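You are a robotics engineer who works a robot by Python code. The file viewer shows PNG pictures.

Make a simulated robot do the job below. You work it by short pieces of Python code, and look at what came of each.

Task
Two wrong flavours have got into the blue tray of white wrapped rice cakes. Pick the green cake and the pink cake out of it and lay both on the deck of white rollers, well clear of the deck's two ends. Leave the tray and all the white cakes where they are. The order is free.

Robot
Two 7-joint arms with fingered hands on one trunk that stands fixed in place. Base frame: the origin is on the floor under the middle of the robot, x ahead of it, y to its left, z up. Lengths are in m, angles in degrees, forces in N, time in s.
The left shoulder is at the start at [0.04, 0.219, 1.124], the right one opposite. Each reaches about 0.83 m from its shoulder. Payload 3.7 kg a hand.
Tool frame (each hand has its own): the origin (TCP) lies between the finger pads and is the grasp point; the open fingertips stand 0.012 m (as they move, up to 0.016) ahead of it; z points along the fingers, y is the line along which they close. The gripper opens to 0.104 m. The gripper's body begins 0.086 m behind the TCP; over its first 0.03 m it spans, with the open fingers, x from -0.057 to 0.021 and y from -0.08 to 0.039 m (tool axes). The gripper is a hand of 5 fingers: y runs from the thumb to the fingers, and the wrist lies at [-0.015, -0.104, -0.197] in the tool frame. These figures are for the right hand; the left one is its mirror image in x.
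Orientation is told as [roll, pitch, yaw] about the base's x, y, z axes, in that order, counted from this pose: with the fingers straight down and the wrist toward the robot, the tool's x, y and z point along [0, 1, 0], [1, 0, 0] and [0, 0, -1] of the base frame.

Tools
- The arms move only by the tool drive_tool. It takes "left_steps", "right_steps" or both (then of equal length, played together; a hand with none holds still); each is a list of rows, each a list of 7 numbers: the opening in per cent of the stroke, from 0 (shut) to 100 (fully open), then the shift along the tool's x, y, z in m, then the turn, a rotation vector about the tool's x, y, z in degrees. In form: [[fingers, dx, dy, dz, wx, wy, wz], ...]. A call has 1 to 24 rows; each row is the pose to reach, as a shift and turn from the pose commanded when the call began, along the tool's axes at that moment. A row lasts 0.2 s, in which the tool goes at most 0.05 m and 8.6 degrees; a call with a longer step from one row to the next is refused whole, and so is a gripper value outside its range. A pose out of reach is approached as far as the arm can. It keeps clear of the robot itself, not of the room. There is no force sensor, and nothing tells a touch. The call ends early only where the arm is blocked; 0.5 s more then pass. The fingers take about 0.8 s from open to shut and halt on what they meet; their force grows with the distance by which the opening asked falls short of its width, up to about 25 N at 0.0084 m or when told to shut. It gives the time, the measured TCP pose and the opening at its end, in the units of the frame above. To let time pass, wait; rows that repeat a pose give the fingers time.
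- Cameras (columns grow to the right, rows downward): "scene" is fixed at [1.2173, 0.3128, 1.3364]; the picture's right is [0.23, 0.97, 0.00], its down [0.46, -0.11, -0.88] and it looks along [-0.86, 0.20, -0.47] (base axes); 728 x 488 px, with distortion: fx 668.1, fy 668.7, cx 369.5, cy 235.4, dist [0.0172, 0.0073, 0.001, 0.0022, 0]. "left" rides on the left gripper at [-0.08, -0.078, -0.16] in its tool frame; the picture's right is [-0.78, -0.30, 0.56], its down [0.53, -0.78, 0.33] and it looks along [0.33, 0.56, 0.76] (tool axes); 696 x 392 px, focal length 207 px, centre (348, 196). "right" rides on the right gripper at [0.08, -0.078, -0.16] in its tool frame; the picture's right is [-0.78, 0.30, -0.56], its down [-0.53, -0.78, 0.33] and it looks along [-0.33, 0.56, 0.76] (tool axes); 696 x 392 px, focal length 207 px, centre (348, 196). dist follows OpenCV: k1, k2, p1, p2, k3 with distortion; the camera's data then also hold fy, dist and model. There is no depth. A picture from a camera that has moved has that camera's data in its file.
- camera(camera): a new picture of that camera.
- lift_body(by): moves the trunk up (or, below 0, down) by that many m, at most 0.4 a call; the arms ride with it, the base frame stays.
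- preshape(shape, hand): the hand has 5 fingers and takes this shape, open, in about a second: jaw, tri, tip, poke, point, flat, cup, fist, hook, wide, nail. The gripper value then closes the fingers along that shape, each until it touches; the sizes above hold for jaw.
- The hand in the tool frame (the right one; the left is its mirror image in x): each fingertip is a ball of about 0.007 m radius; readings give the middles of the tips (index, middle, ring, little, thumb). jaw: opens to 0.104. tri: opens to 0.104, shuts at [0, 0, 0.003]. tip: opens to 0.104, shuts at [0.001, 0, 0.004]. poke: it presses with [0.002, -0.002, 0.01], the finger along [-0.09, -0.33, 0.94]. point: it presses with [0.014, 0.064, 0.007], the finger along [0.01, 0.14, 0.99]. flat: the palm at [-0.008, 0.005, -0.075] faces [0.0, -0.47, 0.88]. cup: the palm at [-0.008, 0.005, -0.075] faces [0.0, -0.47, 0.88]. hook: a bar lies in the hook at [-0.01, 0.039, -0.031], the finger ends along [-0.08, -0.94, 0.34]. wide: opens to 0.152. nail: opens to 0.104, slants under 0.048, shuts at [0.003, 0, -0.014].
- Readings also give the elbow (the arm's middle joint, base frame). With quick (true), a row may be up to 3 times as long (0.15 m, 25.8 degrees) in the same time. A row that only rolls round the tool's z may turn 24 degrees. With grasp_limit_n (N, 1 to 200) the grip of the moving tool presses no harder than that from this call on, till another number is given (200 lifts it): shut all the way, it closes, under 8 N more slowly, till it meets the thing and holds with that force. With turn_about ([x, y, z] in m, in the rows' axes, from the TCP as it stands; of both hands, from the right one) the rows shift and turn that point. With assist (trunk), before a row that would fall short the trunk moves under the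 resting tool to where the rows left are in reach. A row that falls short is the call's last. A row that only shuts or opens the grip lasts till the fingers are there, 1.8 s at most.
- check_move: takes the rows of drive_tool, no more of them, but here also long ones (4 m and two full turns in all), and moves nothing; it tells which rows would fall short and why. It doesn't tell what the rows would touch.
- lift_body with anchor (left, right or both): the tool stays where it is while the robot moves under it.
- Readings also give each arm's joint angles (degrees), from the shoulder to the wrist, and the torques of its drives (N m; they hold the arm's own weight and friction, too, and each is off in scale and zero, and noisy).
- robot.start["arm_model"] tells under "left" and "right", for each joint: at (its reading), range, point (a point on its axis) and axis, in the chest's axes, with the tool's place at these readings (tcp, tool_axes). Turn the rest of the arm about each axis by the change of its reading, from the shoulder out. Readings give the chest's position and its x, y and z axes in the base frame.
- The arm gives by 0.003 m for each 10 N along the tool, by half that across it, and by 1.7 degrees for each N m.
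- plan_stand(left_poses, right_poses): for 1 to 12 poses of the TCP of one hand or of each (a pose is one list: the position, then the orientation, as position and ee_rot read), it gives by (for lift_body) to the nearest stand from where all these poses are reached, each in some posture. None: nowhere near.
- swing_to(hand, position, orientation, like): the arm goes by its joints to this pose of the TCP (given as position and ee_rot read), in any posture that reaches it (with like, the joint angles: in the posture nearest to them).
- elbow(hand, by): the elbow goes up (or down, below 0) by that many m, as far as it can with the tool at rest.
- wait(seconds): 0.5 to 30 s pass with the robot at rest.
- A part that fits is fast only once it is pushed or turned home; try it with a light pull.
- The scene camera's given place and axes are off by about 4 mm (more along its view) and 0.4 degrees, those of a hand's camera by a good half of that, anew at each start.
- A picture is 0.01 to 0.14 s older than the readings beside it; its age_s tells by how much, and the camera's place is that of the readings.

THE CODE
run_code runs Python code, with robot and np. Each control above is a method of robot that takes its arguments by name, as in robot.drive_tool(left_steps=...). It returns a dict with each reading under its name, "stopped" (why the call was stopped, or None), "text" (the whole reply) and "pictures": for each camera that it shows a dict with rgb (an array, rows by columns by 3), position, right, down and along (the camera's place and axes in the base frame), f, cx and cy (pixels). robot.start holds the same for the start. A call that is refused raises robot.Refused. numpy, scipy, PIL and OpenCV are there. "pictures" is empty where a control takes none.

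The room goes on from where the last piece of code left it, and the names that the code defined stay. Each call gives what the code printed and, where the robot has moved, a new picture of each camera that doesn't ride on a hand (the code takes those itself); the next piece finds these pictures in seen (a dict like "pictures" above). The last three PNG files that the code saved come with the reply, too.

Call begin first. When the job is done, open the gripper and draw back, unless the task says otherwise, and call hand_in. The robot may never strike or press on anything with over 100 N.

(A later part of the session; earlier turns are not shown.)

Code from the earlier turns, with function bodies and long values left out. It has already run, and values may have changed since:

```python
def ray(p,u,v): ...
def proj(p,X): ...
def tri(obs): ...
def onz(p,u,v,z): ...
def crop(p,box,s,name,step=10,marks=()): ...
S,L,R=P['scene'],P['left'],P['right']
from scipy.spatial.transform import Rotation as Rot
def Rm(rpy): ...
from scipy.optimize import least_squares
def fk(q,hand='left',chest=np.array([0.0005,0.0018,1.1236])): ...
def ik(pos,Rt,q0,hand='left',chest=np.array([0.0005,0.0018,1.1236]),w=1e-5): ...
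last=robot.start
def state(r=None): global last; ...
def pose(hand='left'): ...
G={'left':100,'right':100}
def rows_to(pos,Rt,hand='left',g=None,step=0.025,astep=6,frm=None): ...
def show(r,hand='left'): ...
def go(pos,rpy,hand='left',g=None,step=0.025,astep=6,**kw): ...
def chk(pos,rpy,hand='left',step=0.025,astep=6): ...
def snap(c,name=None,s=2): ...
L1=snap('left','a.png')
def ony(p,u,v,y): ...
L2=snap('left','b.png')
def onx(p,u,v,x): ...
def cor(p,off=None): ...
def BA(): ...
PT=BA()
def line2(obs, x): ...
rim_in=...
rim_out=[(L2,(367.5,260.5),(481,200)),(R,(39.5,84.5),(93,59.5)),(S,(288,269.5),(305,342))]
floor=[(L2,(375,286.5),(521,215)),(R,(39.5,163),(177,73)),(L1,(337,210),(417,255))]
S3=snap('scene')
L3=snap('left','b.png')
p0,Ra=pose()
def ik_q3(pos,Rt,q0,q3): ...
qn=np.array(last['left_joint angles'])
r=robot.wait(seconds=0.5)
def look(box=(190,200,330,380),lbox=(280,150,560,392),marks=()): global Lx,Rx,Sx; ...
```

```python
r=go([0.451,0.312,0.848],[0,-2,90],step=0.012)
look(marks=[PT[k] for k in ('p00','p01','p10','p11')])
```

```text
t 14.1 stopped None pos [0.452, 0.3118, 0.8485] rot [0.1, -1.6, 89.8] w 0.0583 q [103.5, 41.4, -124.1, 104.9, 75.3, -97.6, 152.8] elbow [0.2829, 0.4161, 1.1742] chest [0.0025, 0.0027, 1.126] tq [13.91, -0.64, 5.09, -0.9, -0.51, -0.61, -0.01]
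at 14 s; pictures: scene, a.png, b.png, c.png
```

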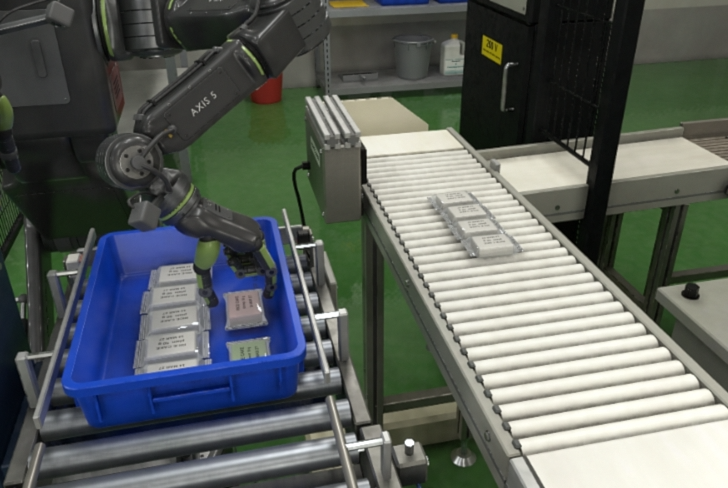

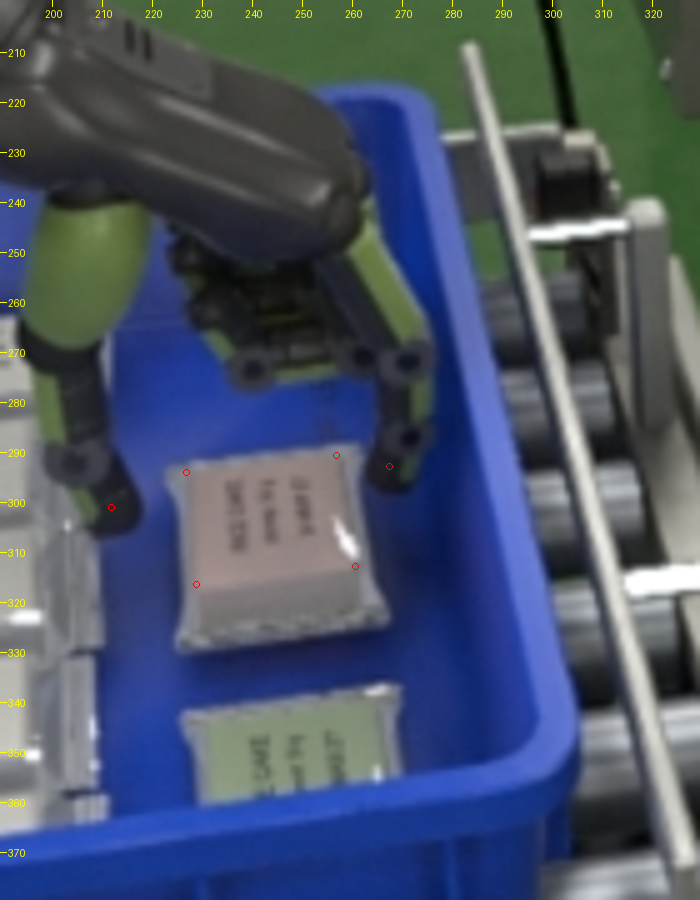

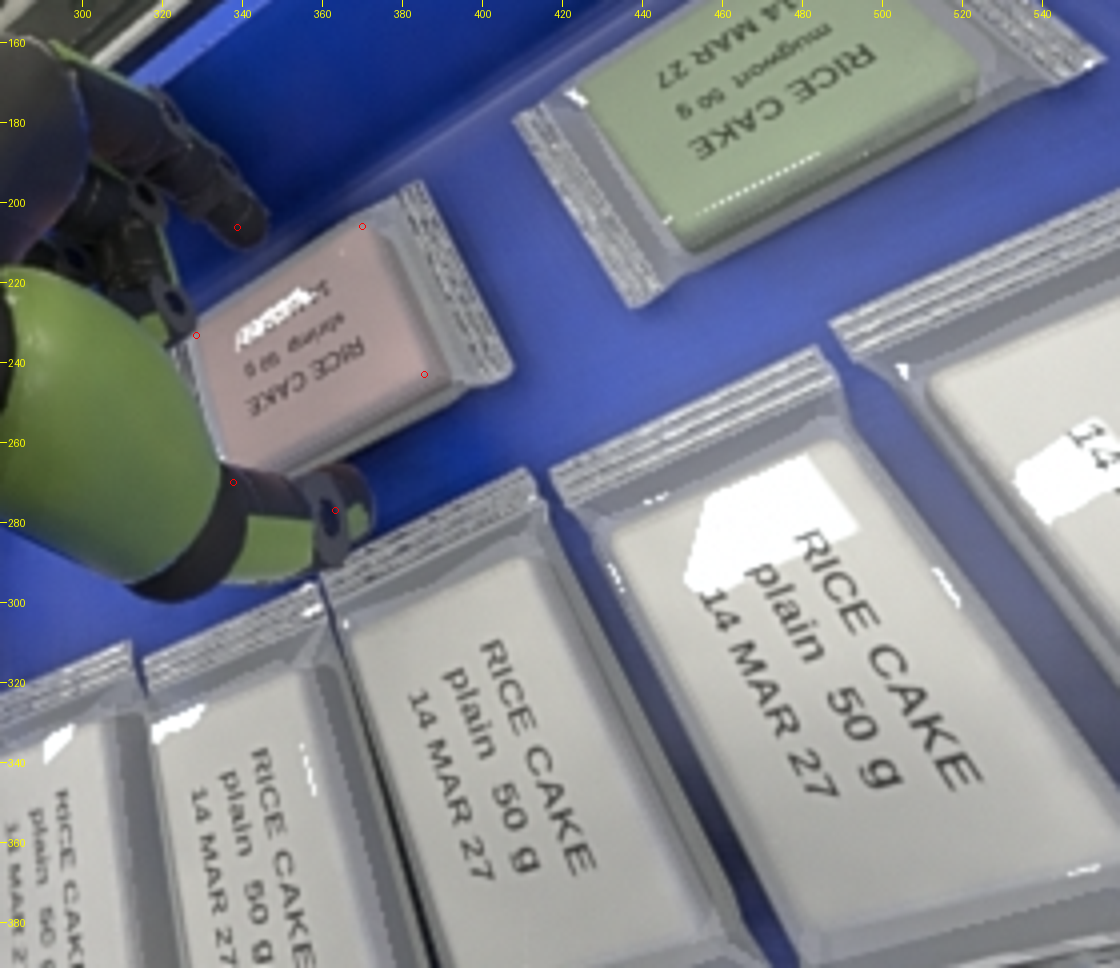

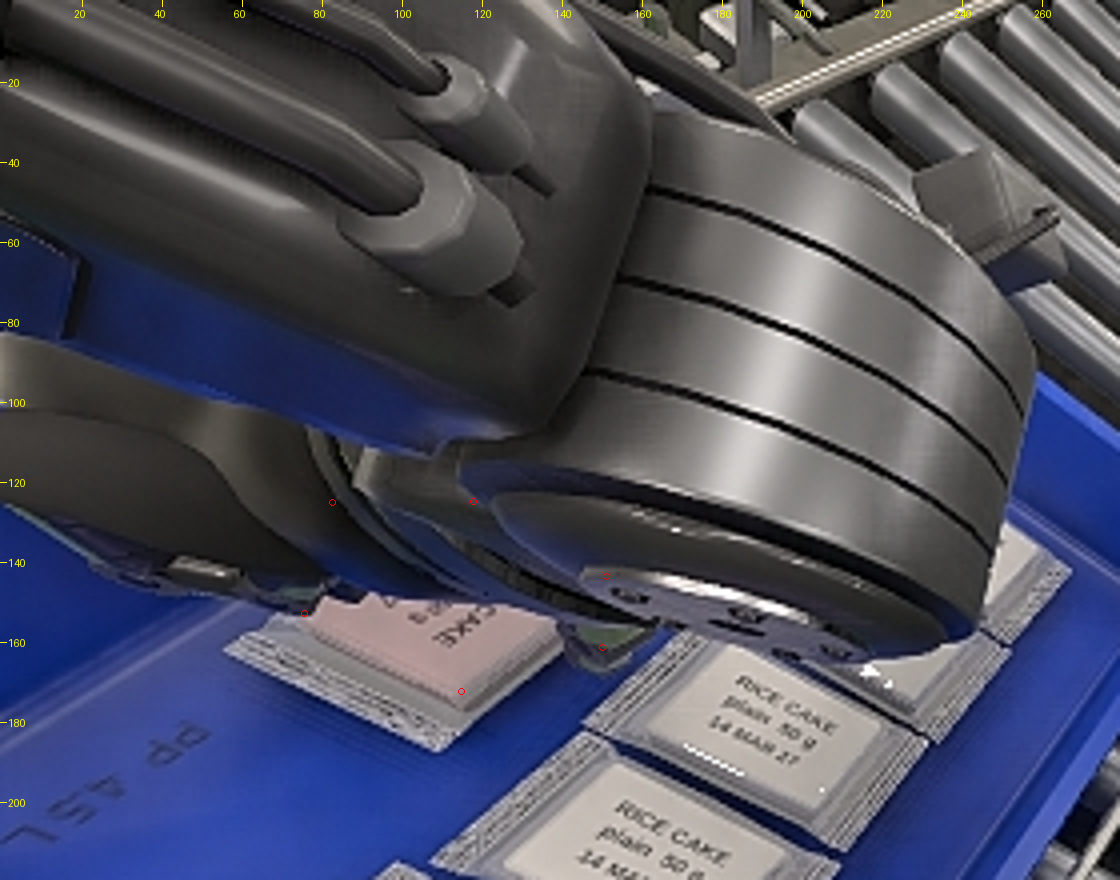

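```python
r=go([0.451,0.3135,0.846],[0,-2,90],g=51)
r=robot.drive_tool(left_steps=[[51,0,0,0,0,0,0]]*2); state(r); show(r); print(r['left_fingertips'])
r=go([0.451,0.3135,0.830],[0,-2,90],step=0.005); print(r['left_fingertips'])
look(marks=[PT[k] for k in ('p00','p01','p10','p11')])
```

```text
t 14.8 stopped None pos [0.4507, 0.3138, 0.8456] rot [0.0, -2.1, 90.0] w 0.0424 q [103.3, 41.4, -124.4, 105.1, 74.8, -97.6, 153.2] elbow [0.2829, 0.4156, 1.1701] chest [0.0023, 0.0027, 1.126] tq [14.29, -0.67, 5.28, -0.9, -0.42, -0.72, -0.01]
t 15.4 stopped None pos [0.4507, 0.3138, 0.8457] rot [0.0, -2.1, 90.0] w 0.0517 q [103.3, 41.4, -124.4, 105.1, 74.8, -97.6, 153.1] elbow [0.2829, 0.4156, 1.1701] chest [0.0023, 0.0027, 1.126] tq [14.35, -1.06, 5.24, -1.1, -0.41, -0.69, 0.01]
[[0.0001, 0.0345, 0.0045], [0.0092, -0.0039, -0.0473], [0.0247, -0.0062, -0.0551], [0.0353, -0.0083, -0.0619], [0.0, -0.0338, 0.0032]]
t 16.7 stopped None pos [0.4504, 0.3142, 0.828] rot [0.0, -2.1, 90.0] w 0.0518 q [101.1, 41.0, -124.8, 104.1, 73.4, -96.3, 153.9] elbow [0.2902, 0.4151, 1.1641] chest [0.0023, 0.0027, 1.126] tq [13.93, -1.38, 5.3, -0.76, -0.47, -0.61, 0.05]
[[0.0001, 0.0345, 0.0045], [0.0092, -0.0039, -0.0473], [0.0247, -0.0062, -0.0551], [0.0353, -0.0083, -0.0619], [0.0, -0.0338, 0.0032]]
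at 17 s; pictures: scene, a.png, b.png, c.png
```

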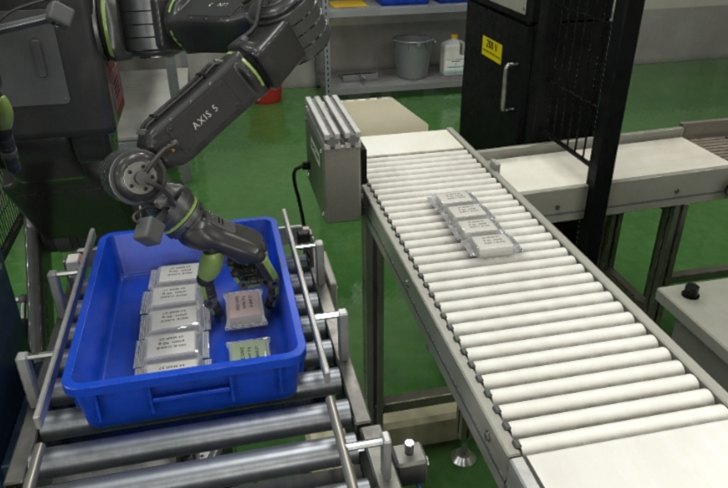

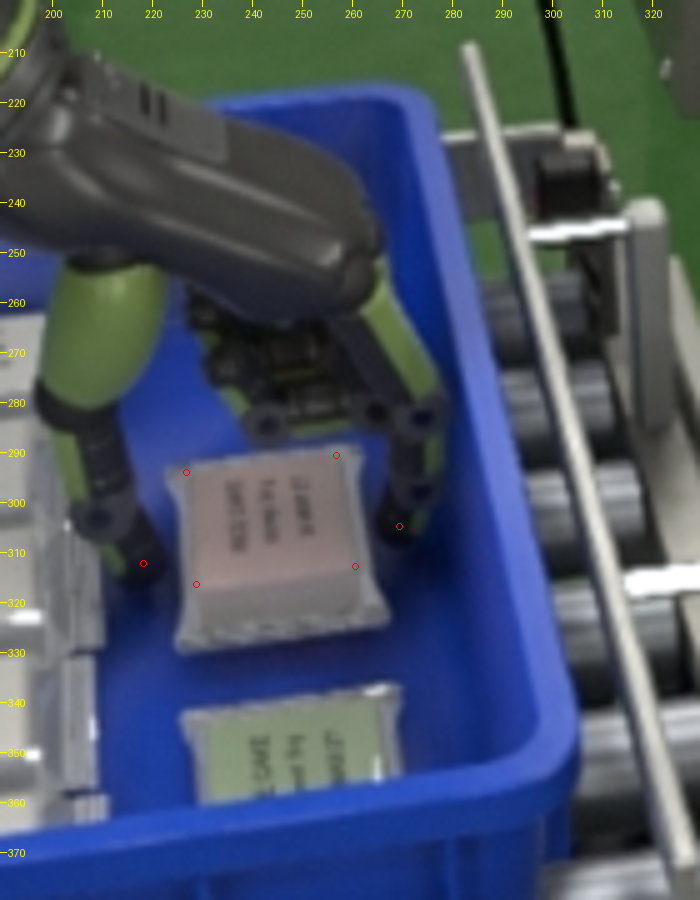

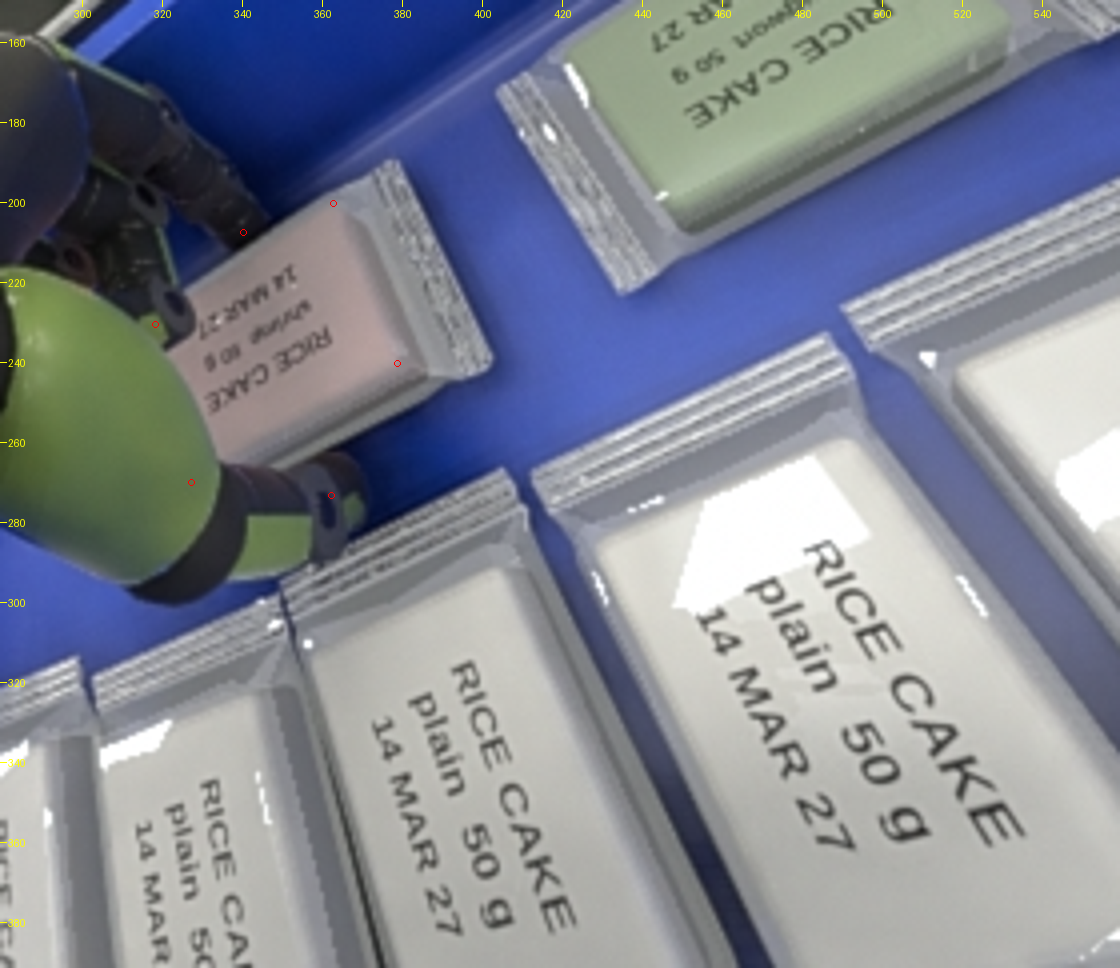

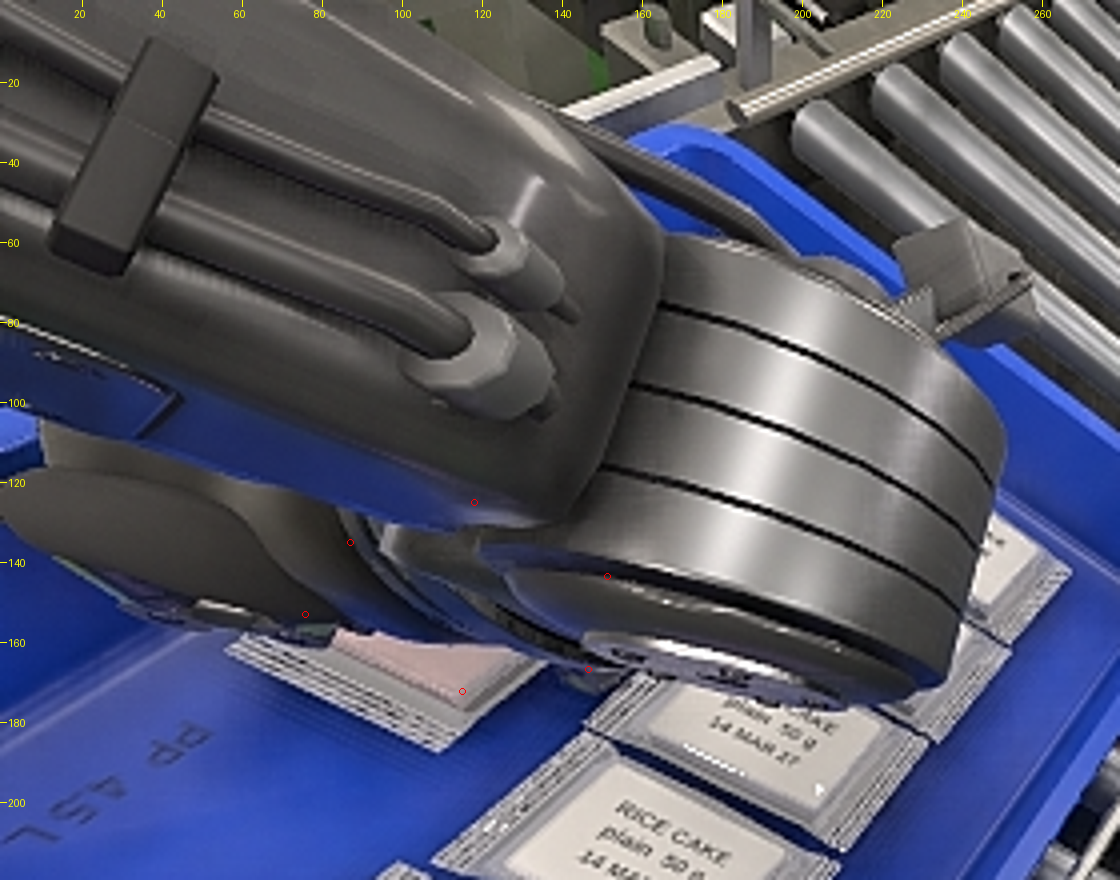

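```python
G['left']=0
r=robot.drive_tool(left_steps=[[0,0,0,0,0,0,0]]*3,grasp_limit_n=8); state(r); show(r); print(r['left_fingertips'])
pg=pose(); print(pg[0])
r=go(pose()[0]+[0,-0.001,0.024],[0,-2,90],step=0.006); print(r['left_fingertips'])
look()
```

```text
t 17.8 stopped None pos [0.4505, 0.3139, 0.828] rot [0.0, -2.1, 90.0] w 0.049 q [101.1, 40.9, -124.8, 104.2, 73.4, -96.3, 153.9] elbow [0.2902, 0.4151, 1.1641] chest [0.0023, 0.0027, 1.126] tq [14.34, -0.83, 5.17, -0.96, -0.41, -0.73, 0.0]
[[0.0, 0.0324, 0.0044], [0.0096, -0.0036, -0.052], [0.0252, -0.0073, -0.0611], [0.0365, -0.0071, -0.0661], [0.0005, -0.0319, 0.0034]]
[0.4505 0.3139 0.828 ]
t 19.2 stopped None pos [0.4514, 0.3112, 0.8534] rot [0.0, -2.1, 90.0] w 0.0463 q [103.6, 41.6, -123.2, 105.4, 75.2, -98.9, 152.7] elbow [0.2829, 0.4191, 1.172] chest [0.0023, 0.0027, 1.126] tq [14.39, -1.58, 5.47, -1.46, -0.43, -0.79, 0.05]
[[-0.0005, 0.0305, 0.0038], [0.0083, -0.0022, -0.0594], [0.0251, -0.0041, -0.0655], [0.0376, -0.0058, -0.0705], [0.0002, -0.0314, 0.003]]
at 19 s; pictures: scene, a.png, b.png, c.png
```

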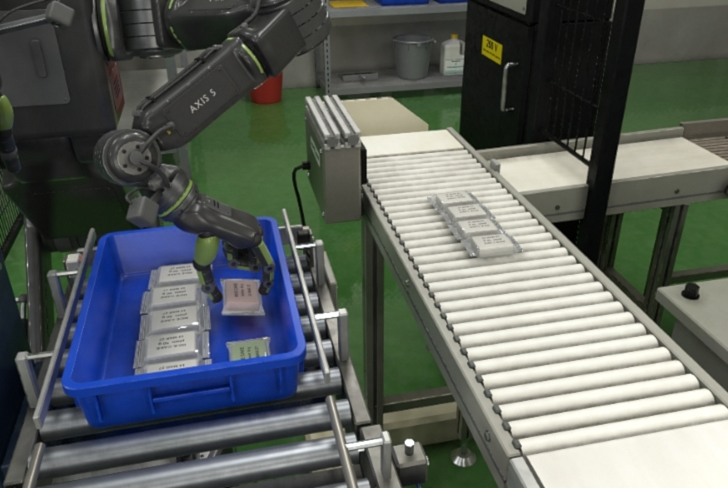

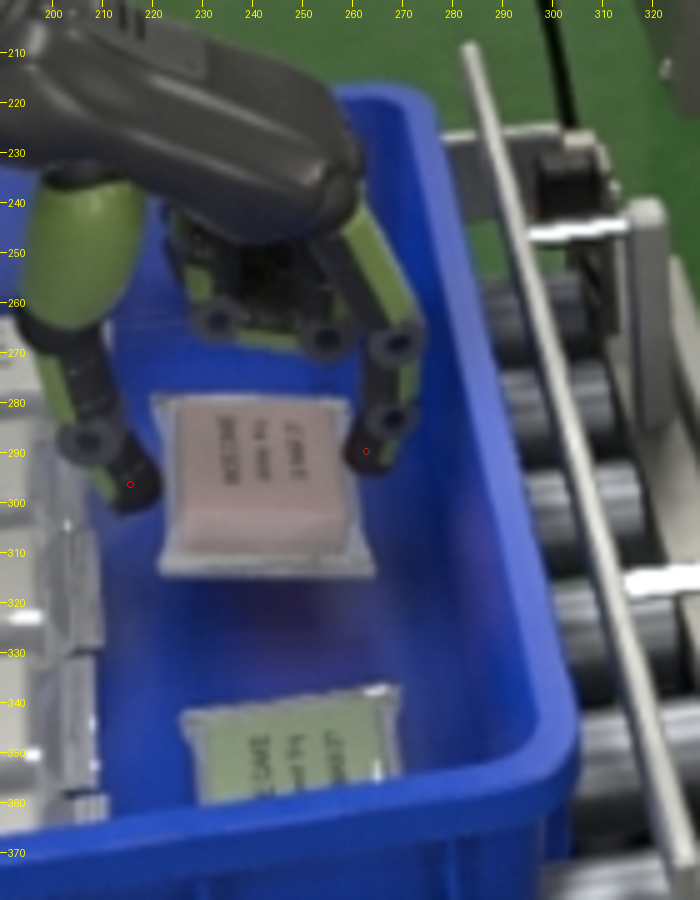

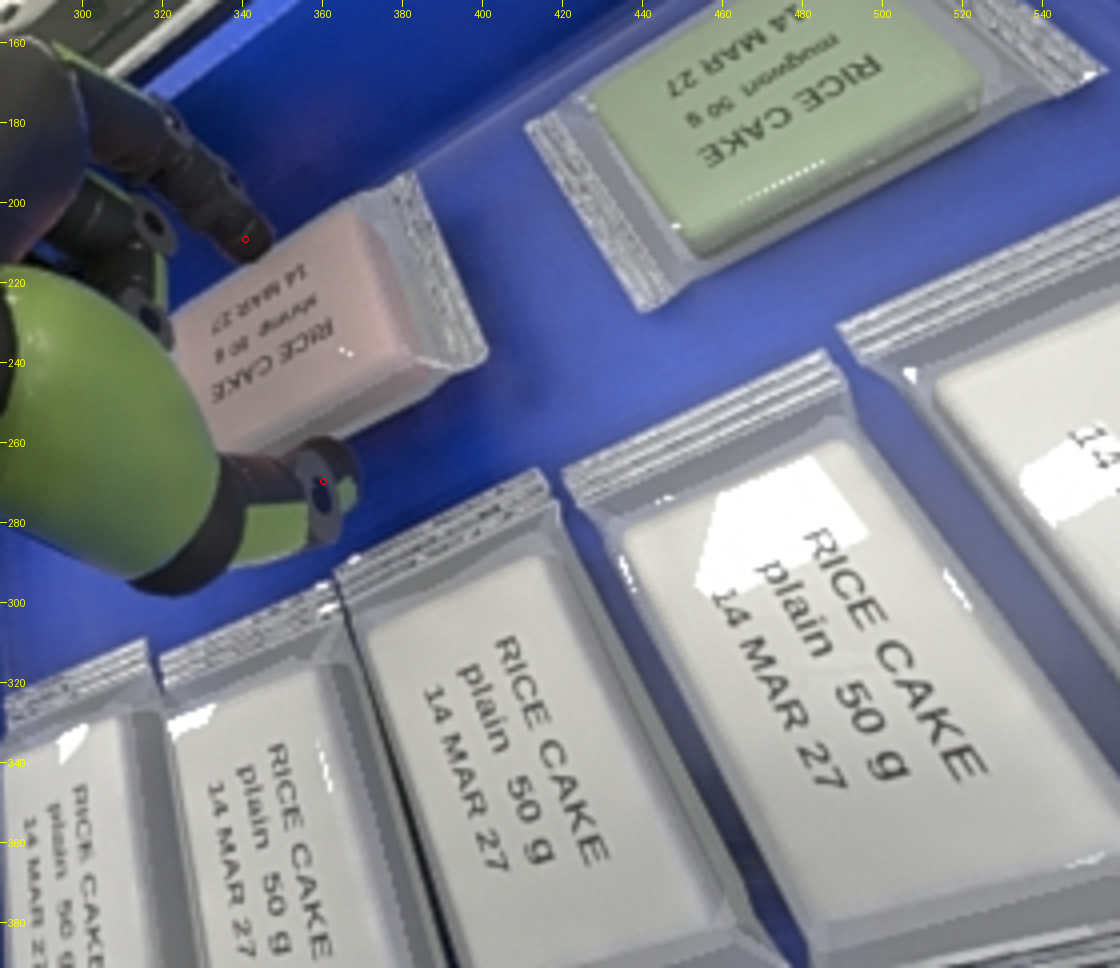

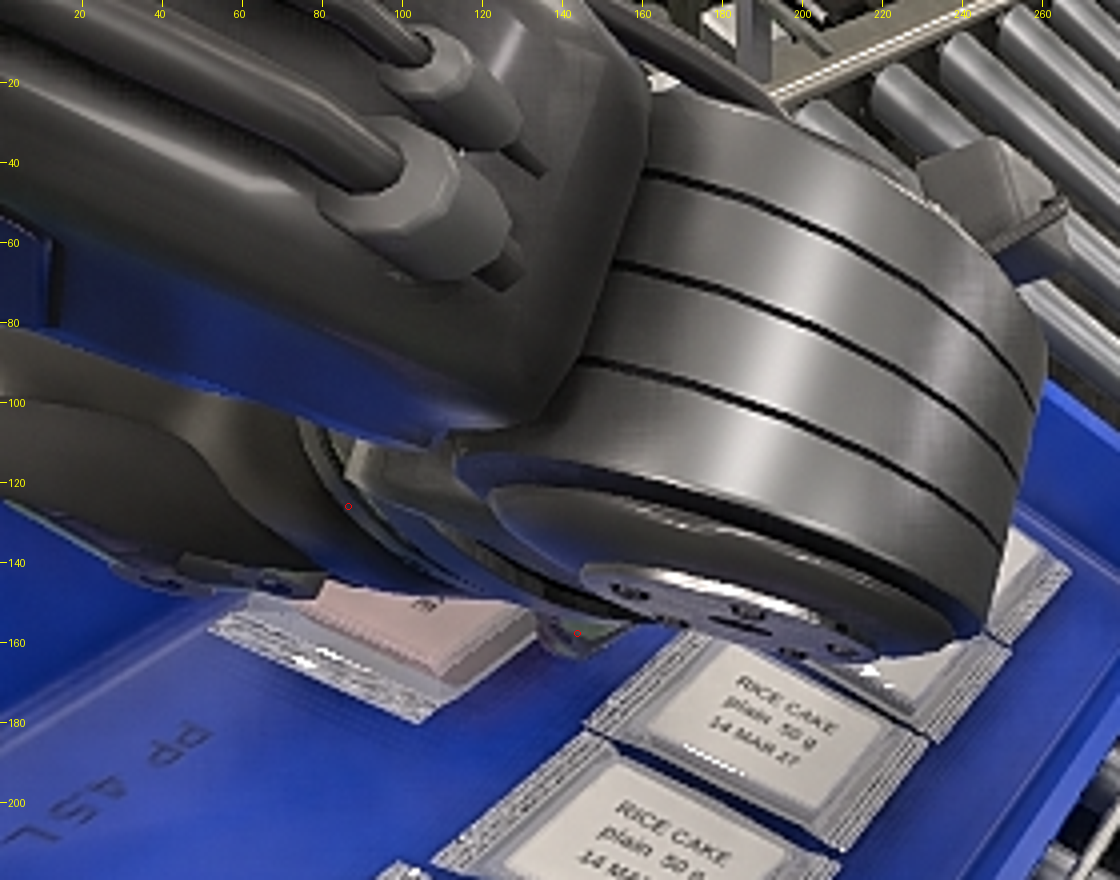

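```python
r=go([0.4508,0.3135,0.834],[0,-2,90],step=0.005)
G['left']=53
r=robot.drive_tool(left_steps=[[53,0,0,0,0,0,0]]*5); state(r); show(r); print(r['left_fingertips'])
look(marks=[PT[k] for k in ('p00','p01','p10','p11')])
```

```text
t 20.5 stopped None pos [0.4502, 0.3145, 0.8356] rot [-0.2, -2.2, 89.9] w 0.0466 q [102.7, 41.0, -125.3, 104.7, 74.2, -96.5, 153.6] elbow [0.2846, 0.4137, 1.1669] chest [0.0022, 0.0016, 1.1233] tq [12.66, -0.65, 4.39, -1.48, -0.35, -0.39, -0.06]
t 22.2 stopped None pos [0.45, 0.3145, 0.8337] rot [0.0, -2.1, 89.9] w 0.0545 q [102.4, 41.1, -125.3, 104.7, 74.2, -96.3, 153.7] elbow [0.2845, 0.4145, 1.1671] chest [0.0026, 0.0021, 1.1233] tq [14.3, -0.93, 5.18, -1.08, -0.43, -0.71, 0.0]
[[-0.0003, 0.0338, 0.004], [0.0087, -0.0029, -0.0475], [0.0247, -0.0065, -0.056], [0.0369, -0.0078, -0.0618], [-0.0005, -0.0357, 0.0027]]
at 22 s; pictures: scene, a.png, b.png, c.png
```

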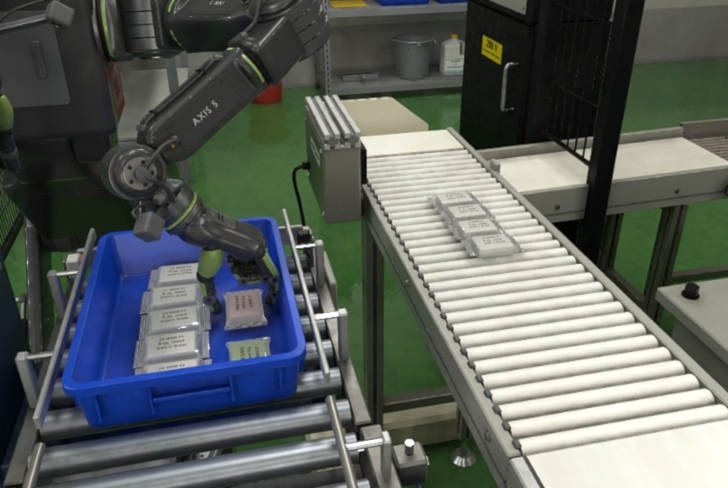

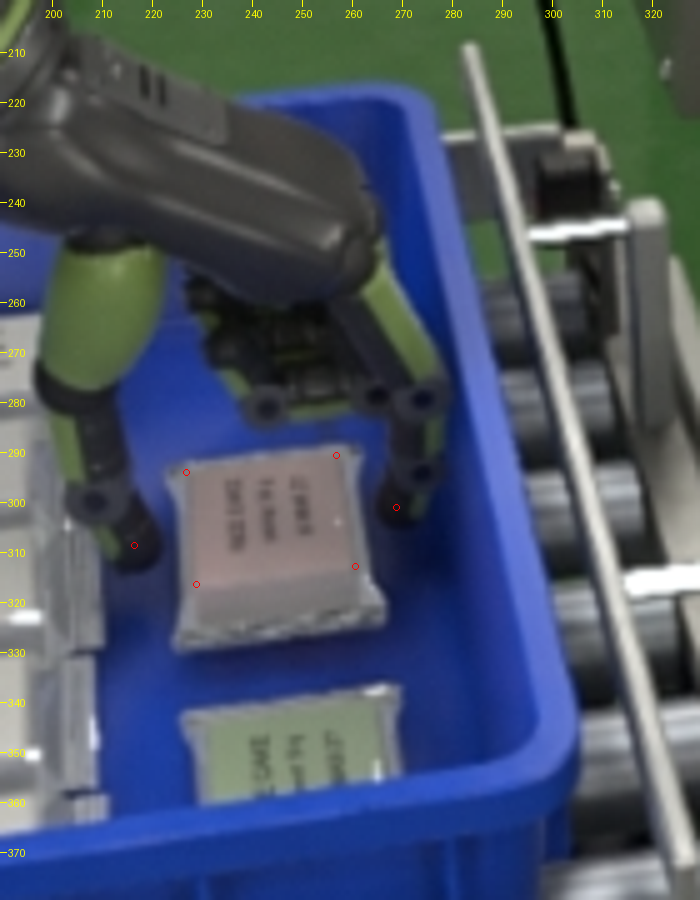

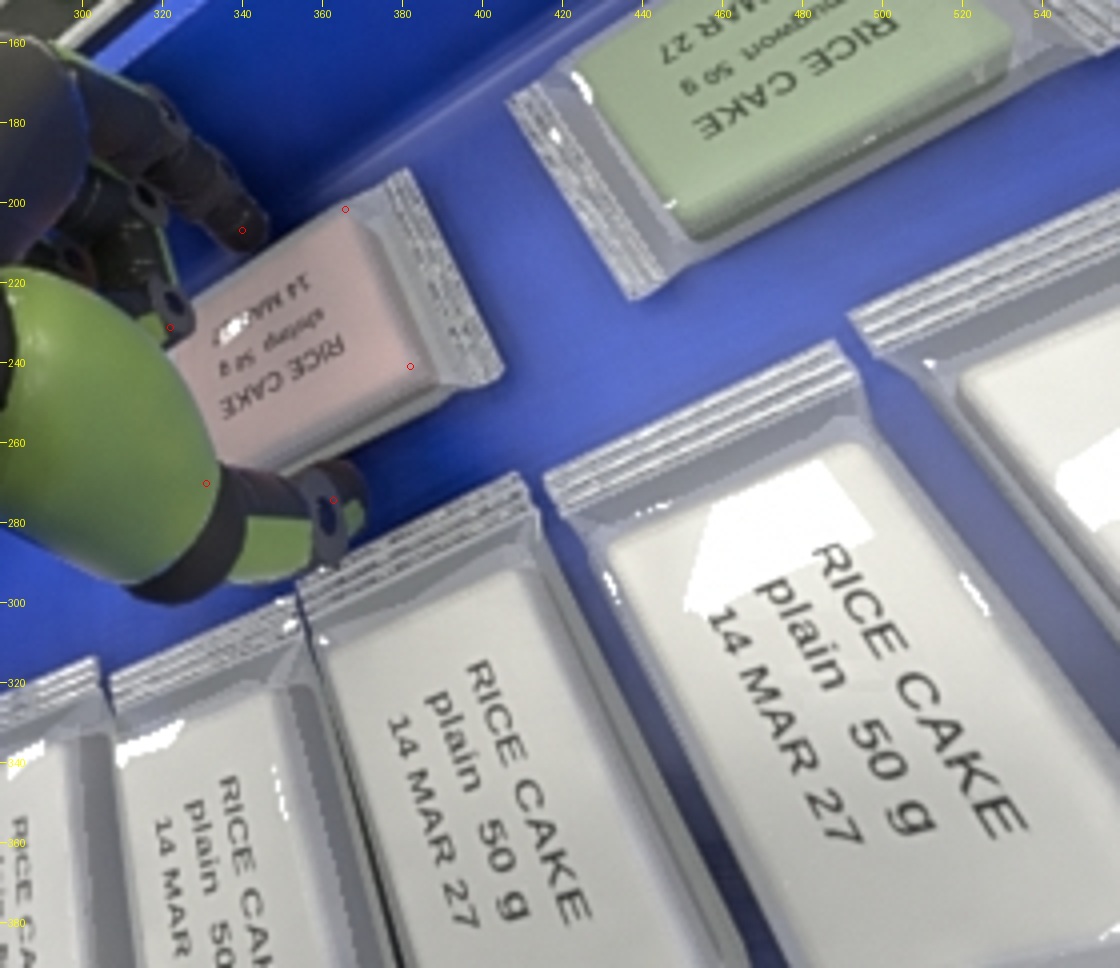

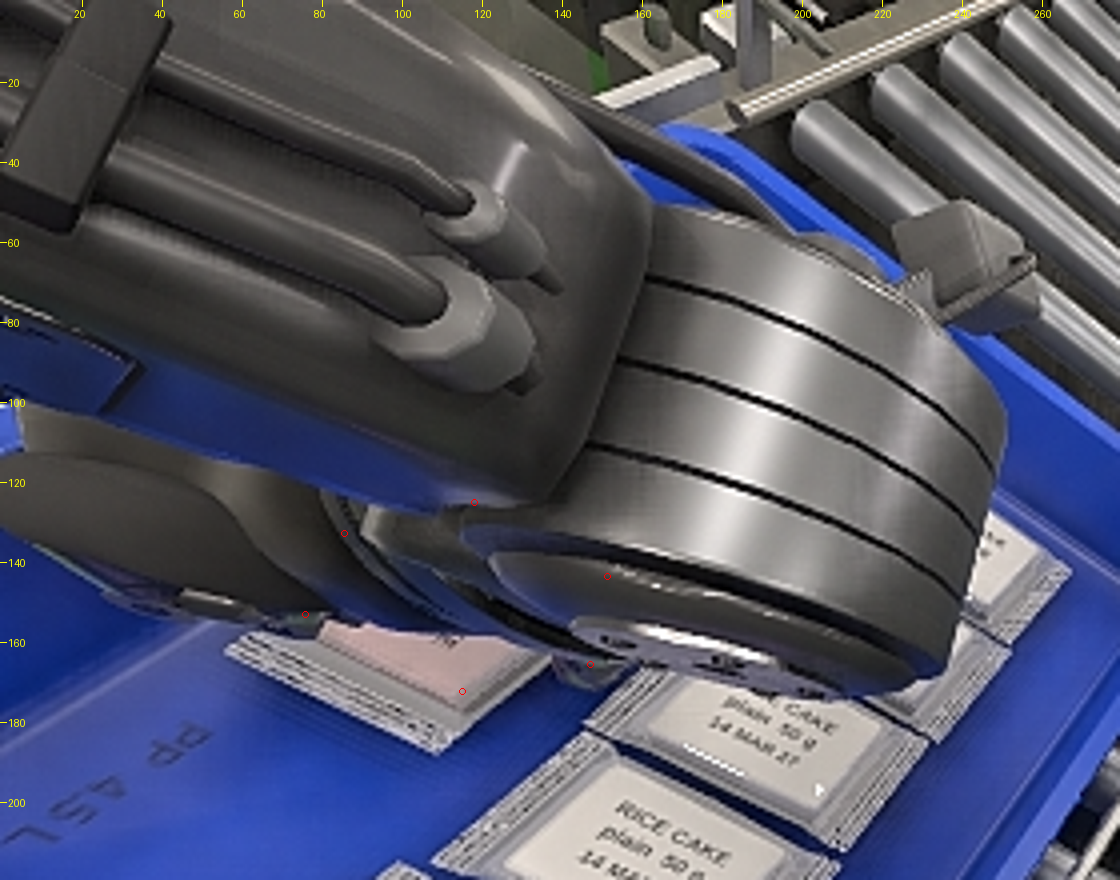

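```python
r=go([0.451,0.3135,0.8278],[0,-1.3,90],step=0.003)
G['left']=0
r=robot.drive_tool(left_steps=[[0,0,0,0,0,0,0]]*3,grasp_limit_n=10); state(r); show(r); print(r['left_fingertips'])
for i in range(2):
    r=robot.wait(seconds=1); state(r); show(r); print(r['left_fingertips'])
pg=pose()
look(marks=[PT[k] for k in ('p00','p01','p10','p11')])
```

```text
t 23.1 stopped None pos [0.4492, 0.3137, 0.8276] rot [0.1, -1.5, 89.9] w 0.0548 q [101.7, 41.0, -125.2, 104.1, 74.0, -95.7, 153.6] elbow [0.2868, 0.4145, 1.1632] chest [0.0027, 0.0021, 1.1233] tq [14.13, -1.45, 5.17, -1.09, -0.44, -0.62, 0.02]
t 24.6 stopped None pos [0.4492, 0.3136, 0.8275] rot [0.1, -1.5, 89.9] w 0.0487 q [101.7, 41.0, -125.2, 104.1, 74.0, -95.6, 153.6] elbow [0.2868, 0.4145, 1.1632] chest [0.0027, 0.0021, 1.1233] tq [14.57, -0.84, 5.25, -0.99, -0.42, -0.71, 0.0]
[[0.0004, 0.0313, 0.004], [0.0093, -0.0033, -0.0557], [0.0254, -0.0071, -0.0626], [0.0352, -0.0072, -0.0681], [0.0003, -0.0335, 0.003]]
t 25.6 stopped None pos [0.4492, 0.3136, 0.8275] rot [0.1, -1.5, 89.9] w 0.0487 q [101.7, 41.0, -125.2, 104.1, 74.0, -95.6, 153.6] elbow [0.2868, 0.4145, 1.1632] chest [0.0027, 0.0021, 1.1233] tq [14.46, -0.92, 5.27, -1.06, -0.45, -0.73, 0.0]
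[[0.0004, 0.0313, 0.004], [0.0092, -0.0021, -0.0589], [0.0249, -0.0055, -0.0652], [0.0367, -0.006, -0.0713], [0.0003, -0.0335, 0.003]]
t 26.6 stopped None pos [0.4492, 0.3136, 0.8275] rot [0.1, -1.5, 89.9] w 0.0487 q [101.7, 41.0, -125.2, 104.1, 74.0, -95.6, 153.6] elbow [0.2868, 0.4145, 1.1632] chest [0.0027, 0.0021, 1.1233] tq [14.54, -1.03, 5.25, -1.04, -0.44, -0.73, 0.0]
[[0.0004, 0.0313, 0.004], [0.0092, -0.0021, -0.0589], [0.0249, -0.0055, -0.0652], [0.0367, -0.006, -0.0713], [0.0003, -0.0335, 0.003]]
at 27 s; pictures: scene, a.png, b.png, c.png
```

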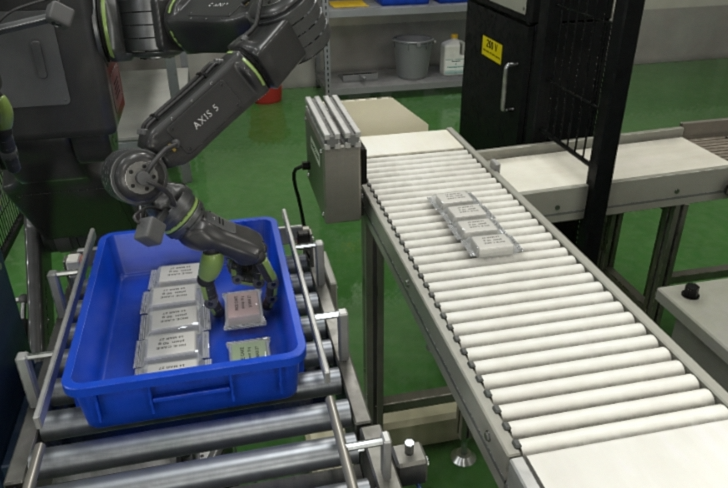

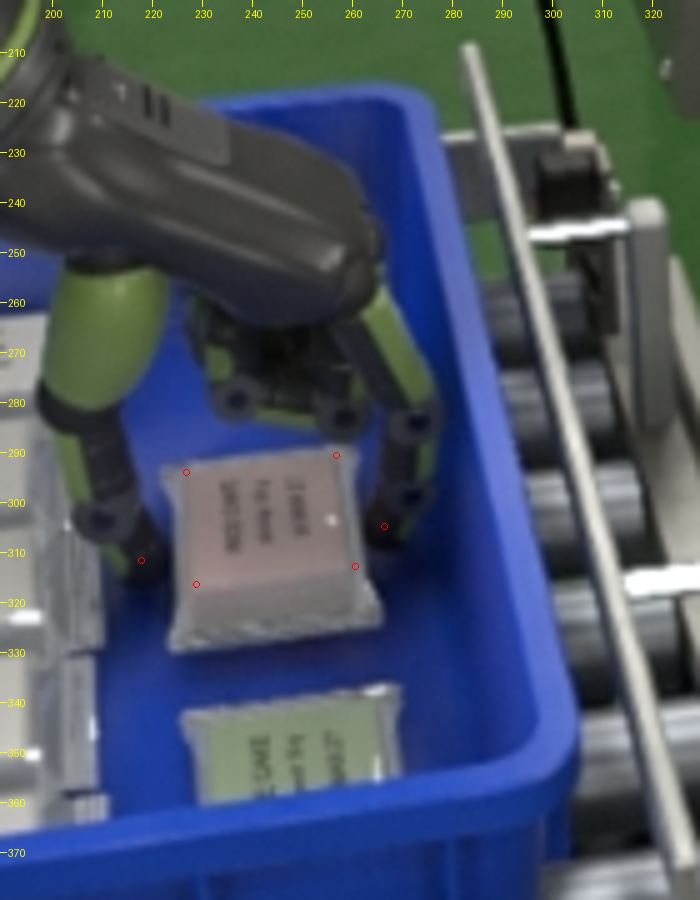

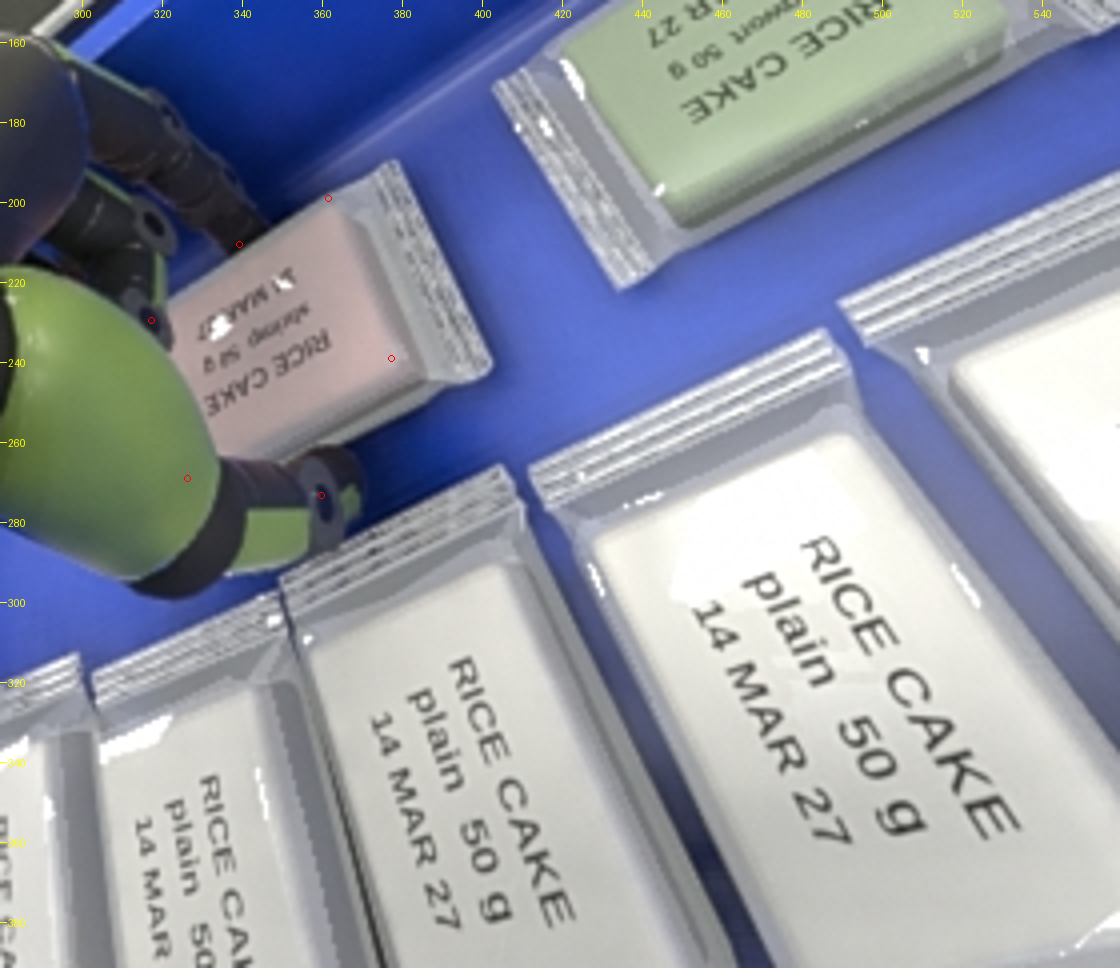

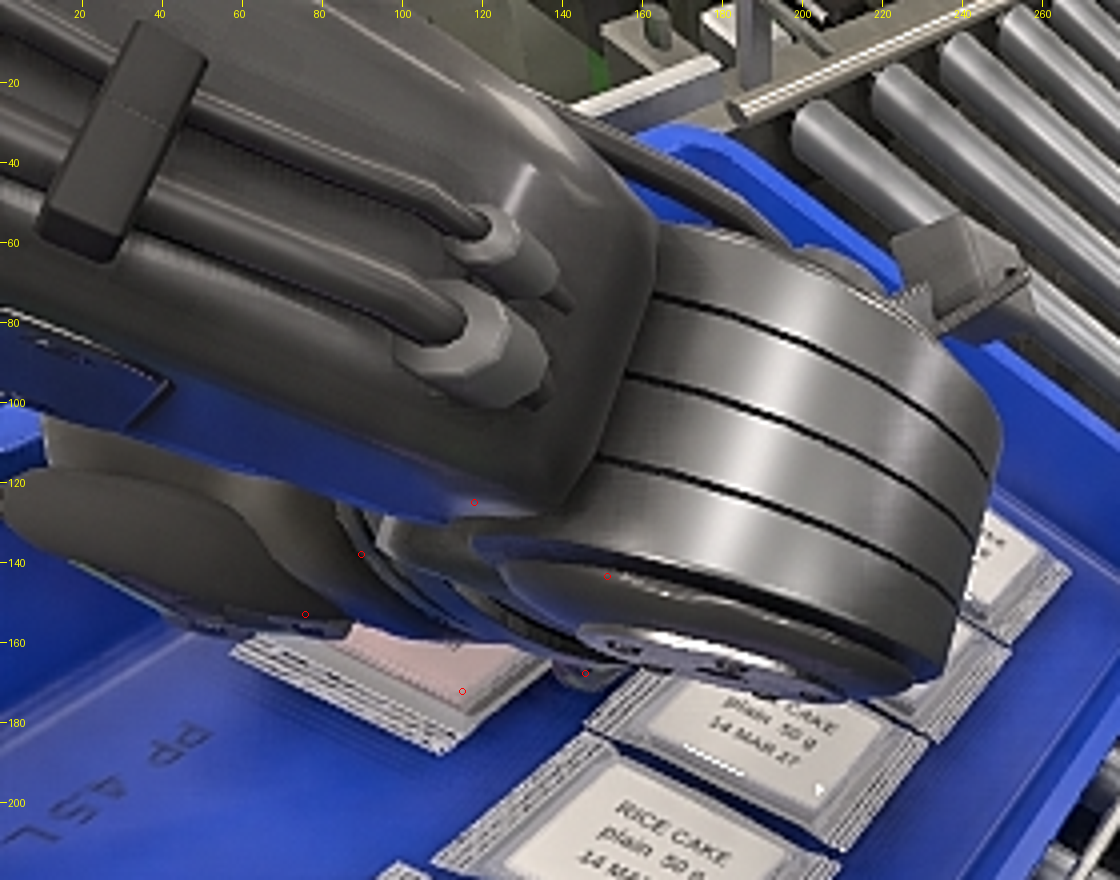

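```python
r=go(pose()[0]+[0,0,0.02],[0,-1.5,90],step=0.003); print(r['left_fingertips'])
r=robot.wait(seconds=1); state(r); show(r); print(r['left_fingertips'])
look()
```

```text
t 28.3 stopped None pos [0.4506, 0.3146, 0.8478] rot [0.1, -1.5, 89.9] w 0.0485 q [103.9, 42.0, -124.1, 105.3, 75.3, -97.7, 152.3] elbow [0.2797, 0.4206, 1.1729] chest [0.0027, 0.0017, 1.123] tq [14.62, -0.88, 5.46, -1.15, -0.41, -0.76, -0.04]
[[0.0004, 0.0313, 0.004], [0.0092, -0.0021, -0.0589], [0.0249, -0.0055, -0.0652], [0.0367, -0.006, -0.0713], [0.0003, -0.0335, 0.003]]
t 29.3 stopped None pos [0.4507, 0.3147, 0.8477] rot [0.1, -1.5, 89.9] w 0.0485 q [103.9, 42.0, -124.1, 105.3, 75.3, -97.7, 152.3] elbow [0.2797, 0.4206, 1.1729] chest [0.0028, 0.0017, 1.123] tq [14.44, -1.36, 5.4, -1.16, -0.47, -0.73, 0.0]
[[0.0004, 0.0313, 0.004], [0.0092, -0.0021, -0.0589], [0.0249, -0.0055, -0.0652], [0.0367, -0.006, -0.0713], [0.0003, -0.0335, 0.003]]
at 29 s; pictures: scene, a.png, b.png, c.png
```

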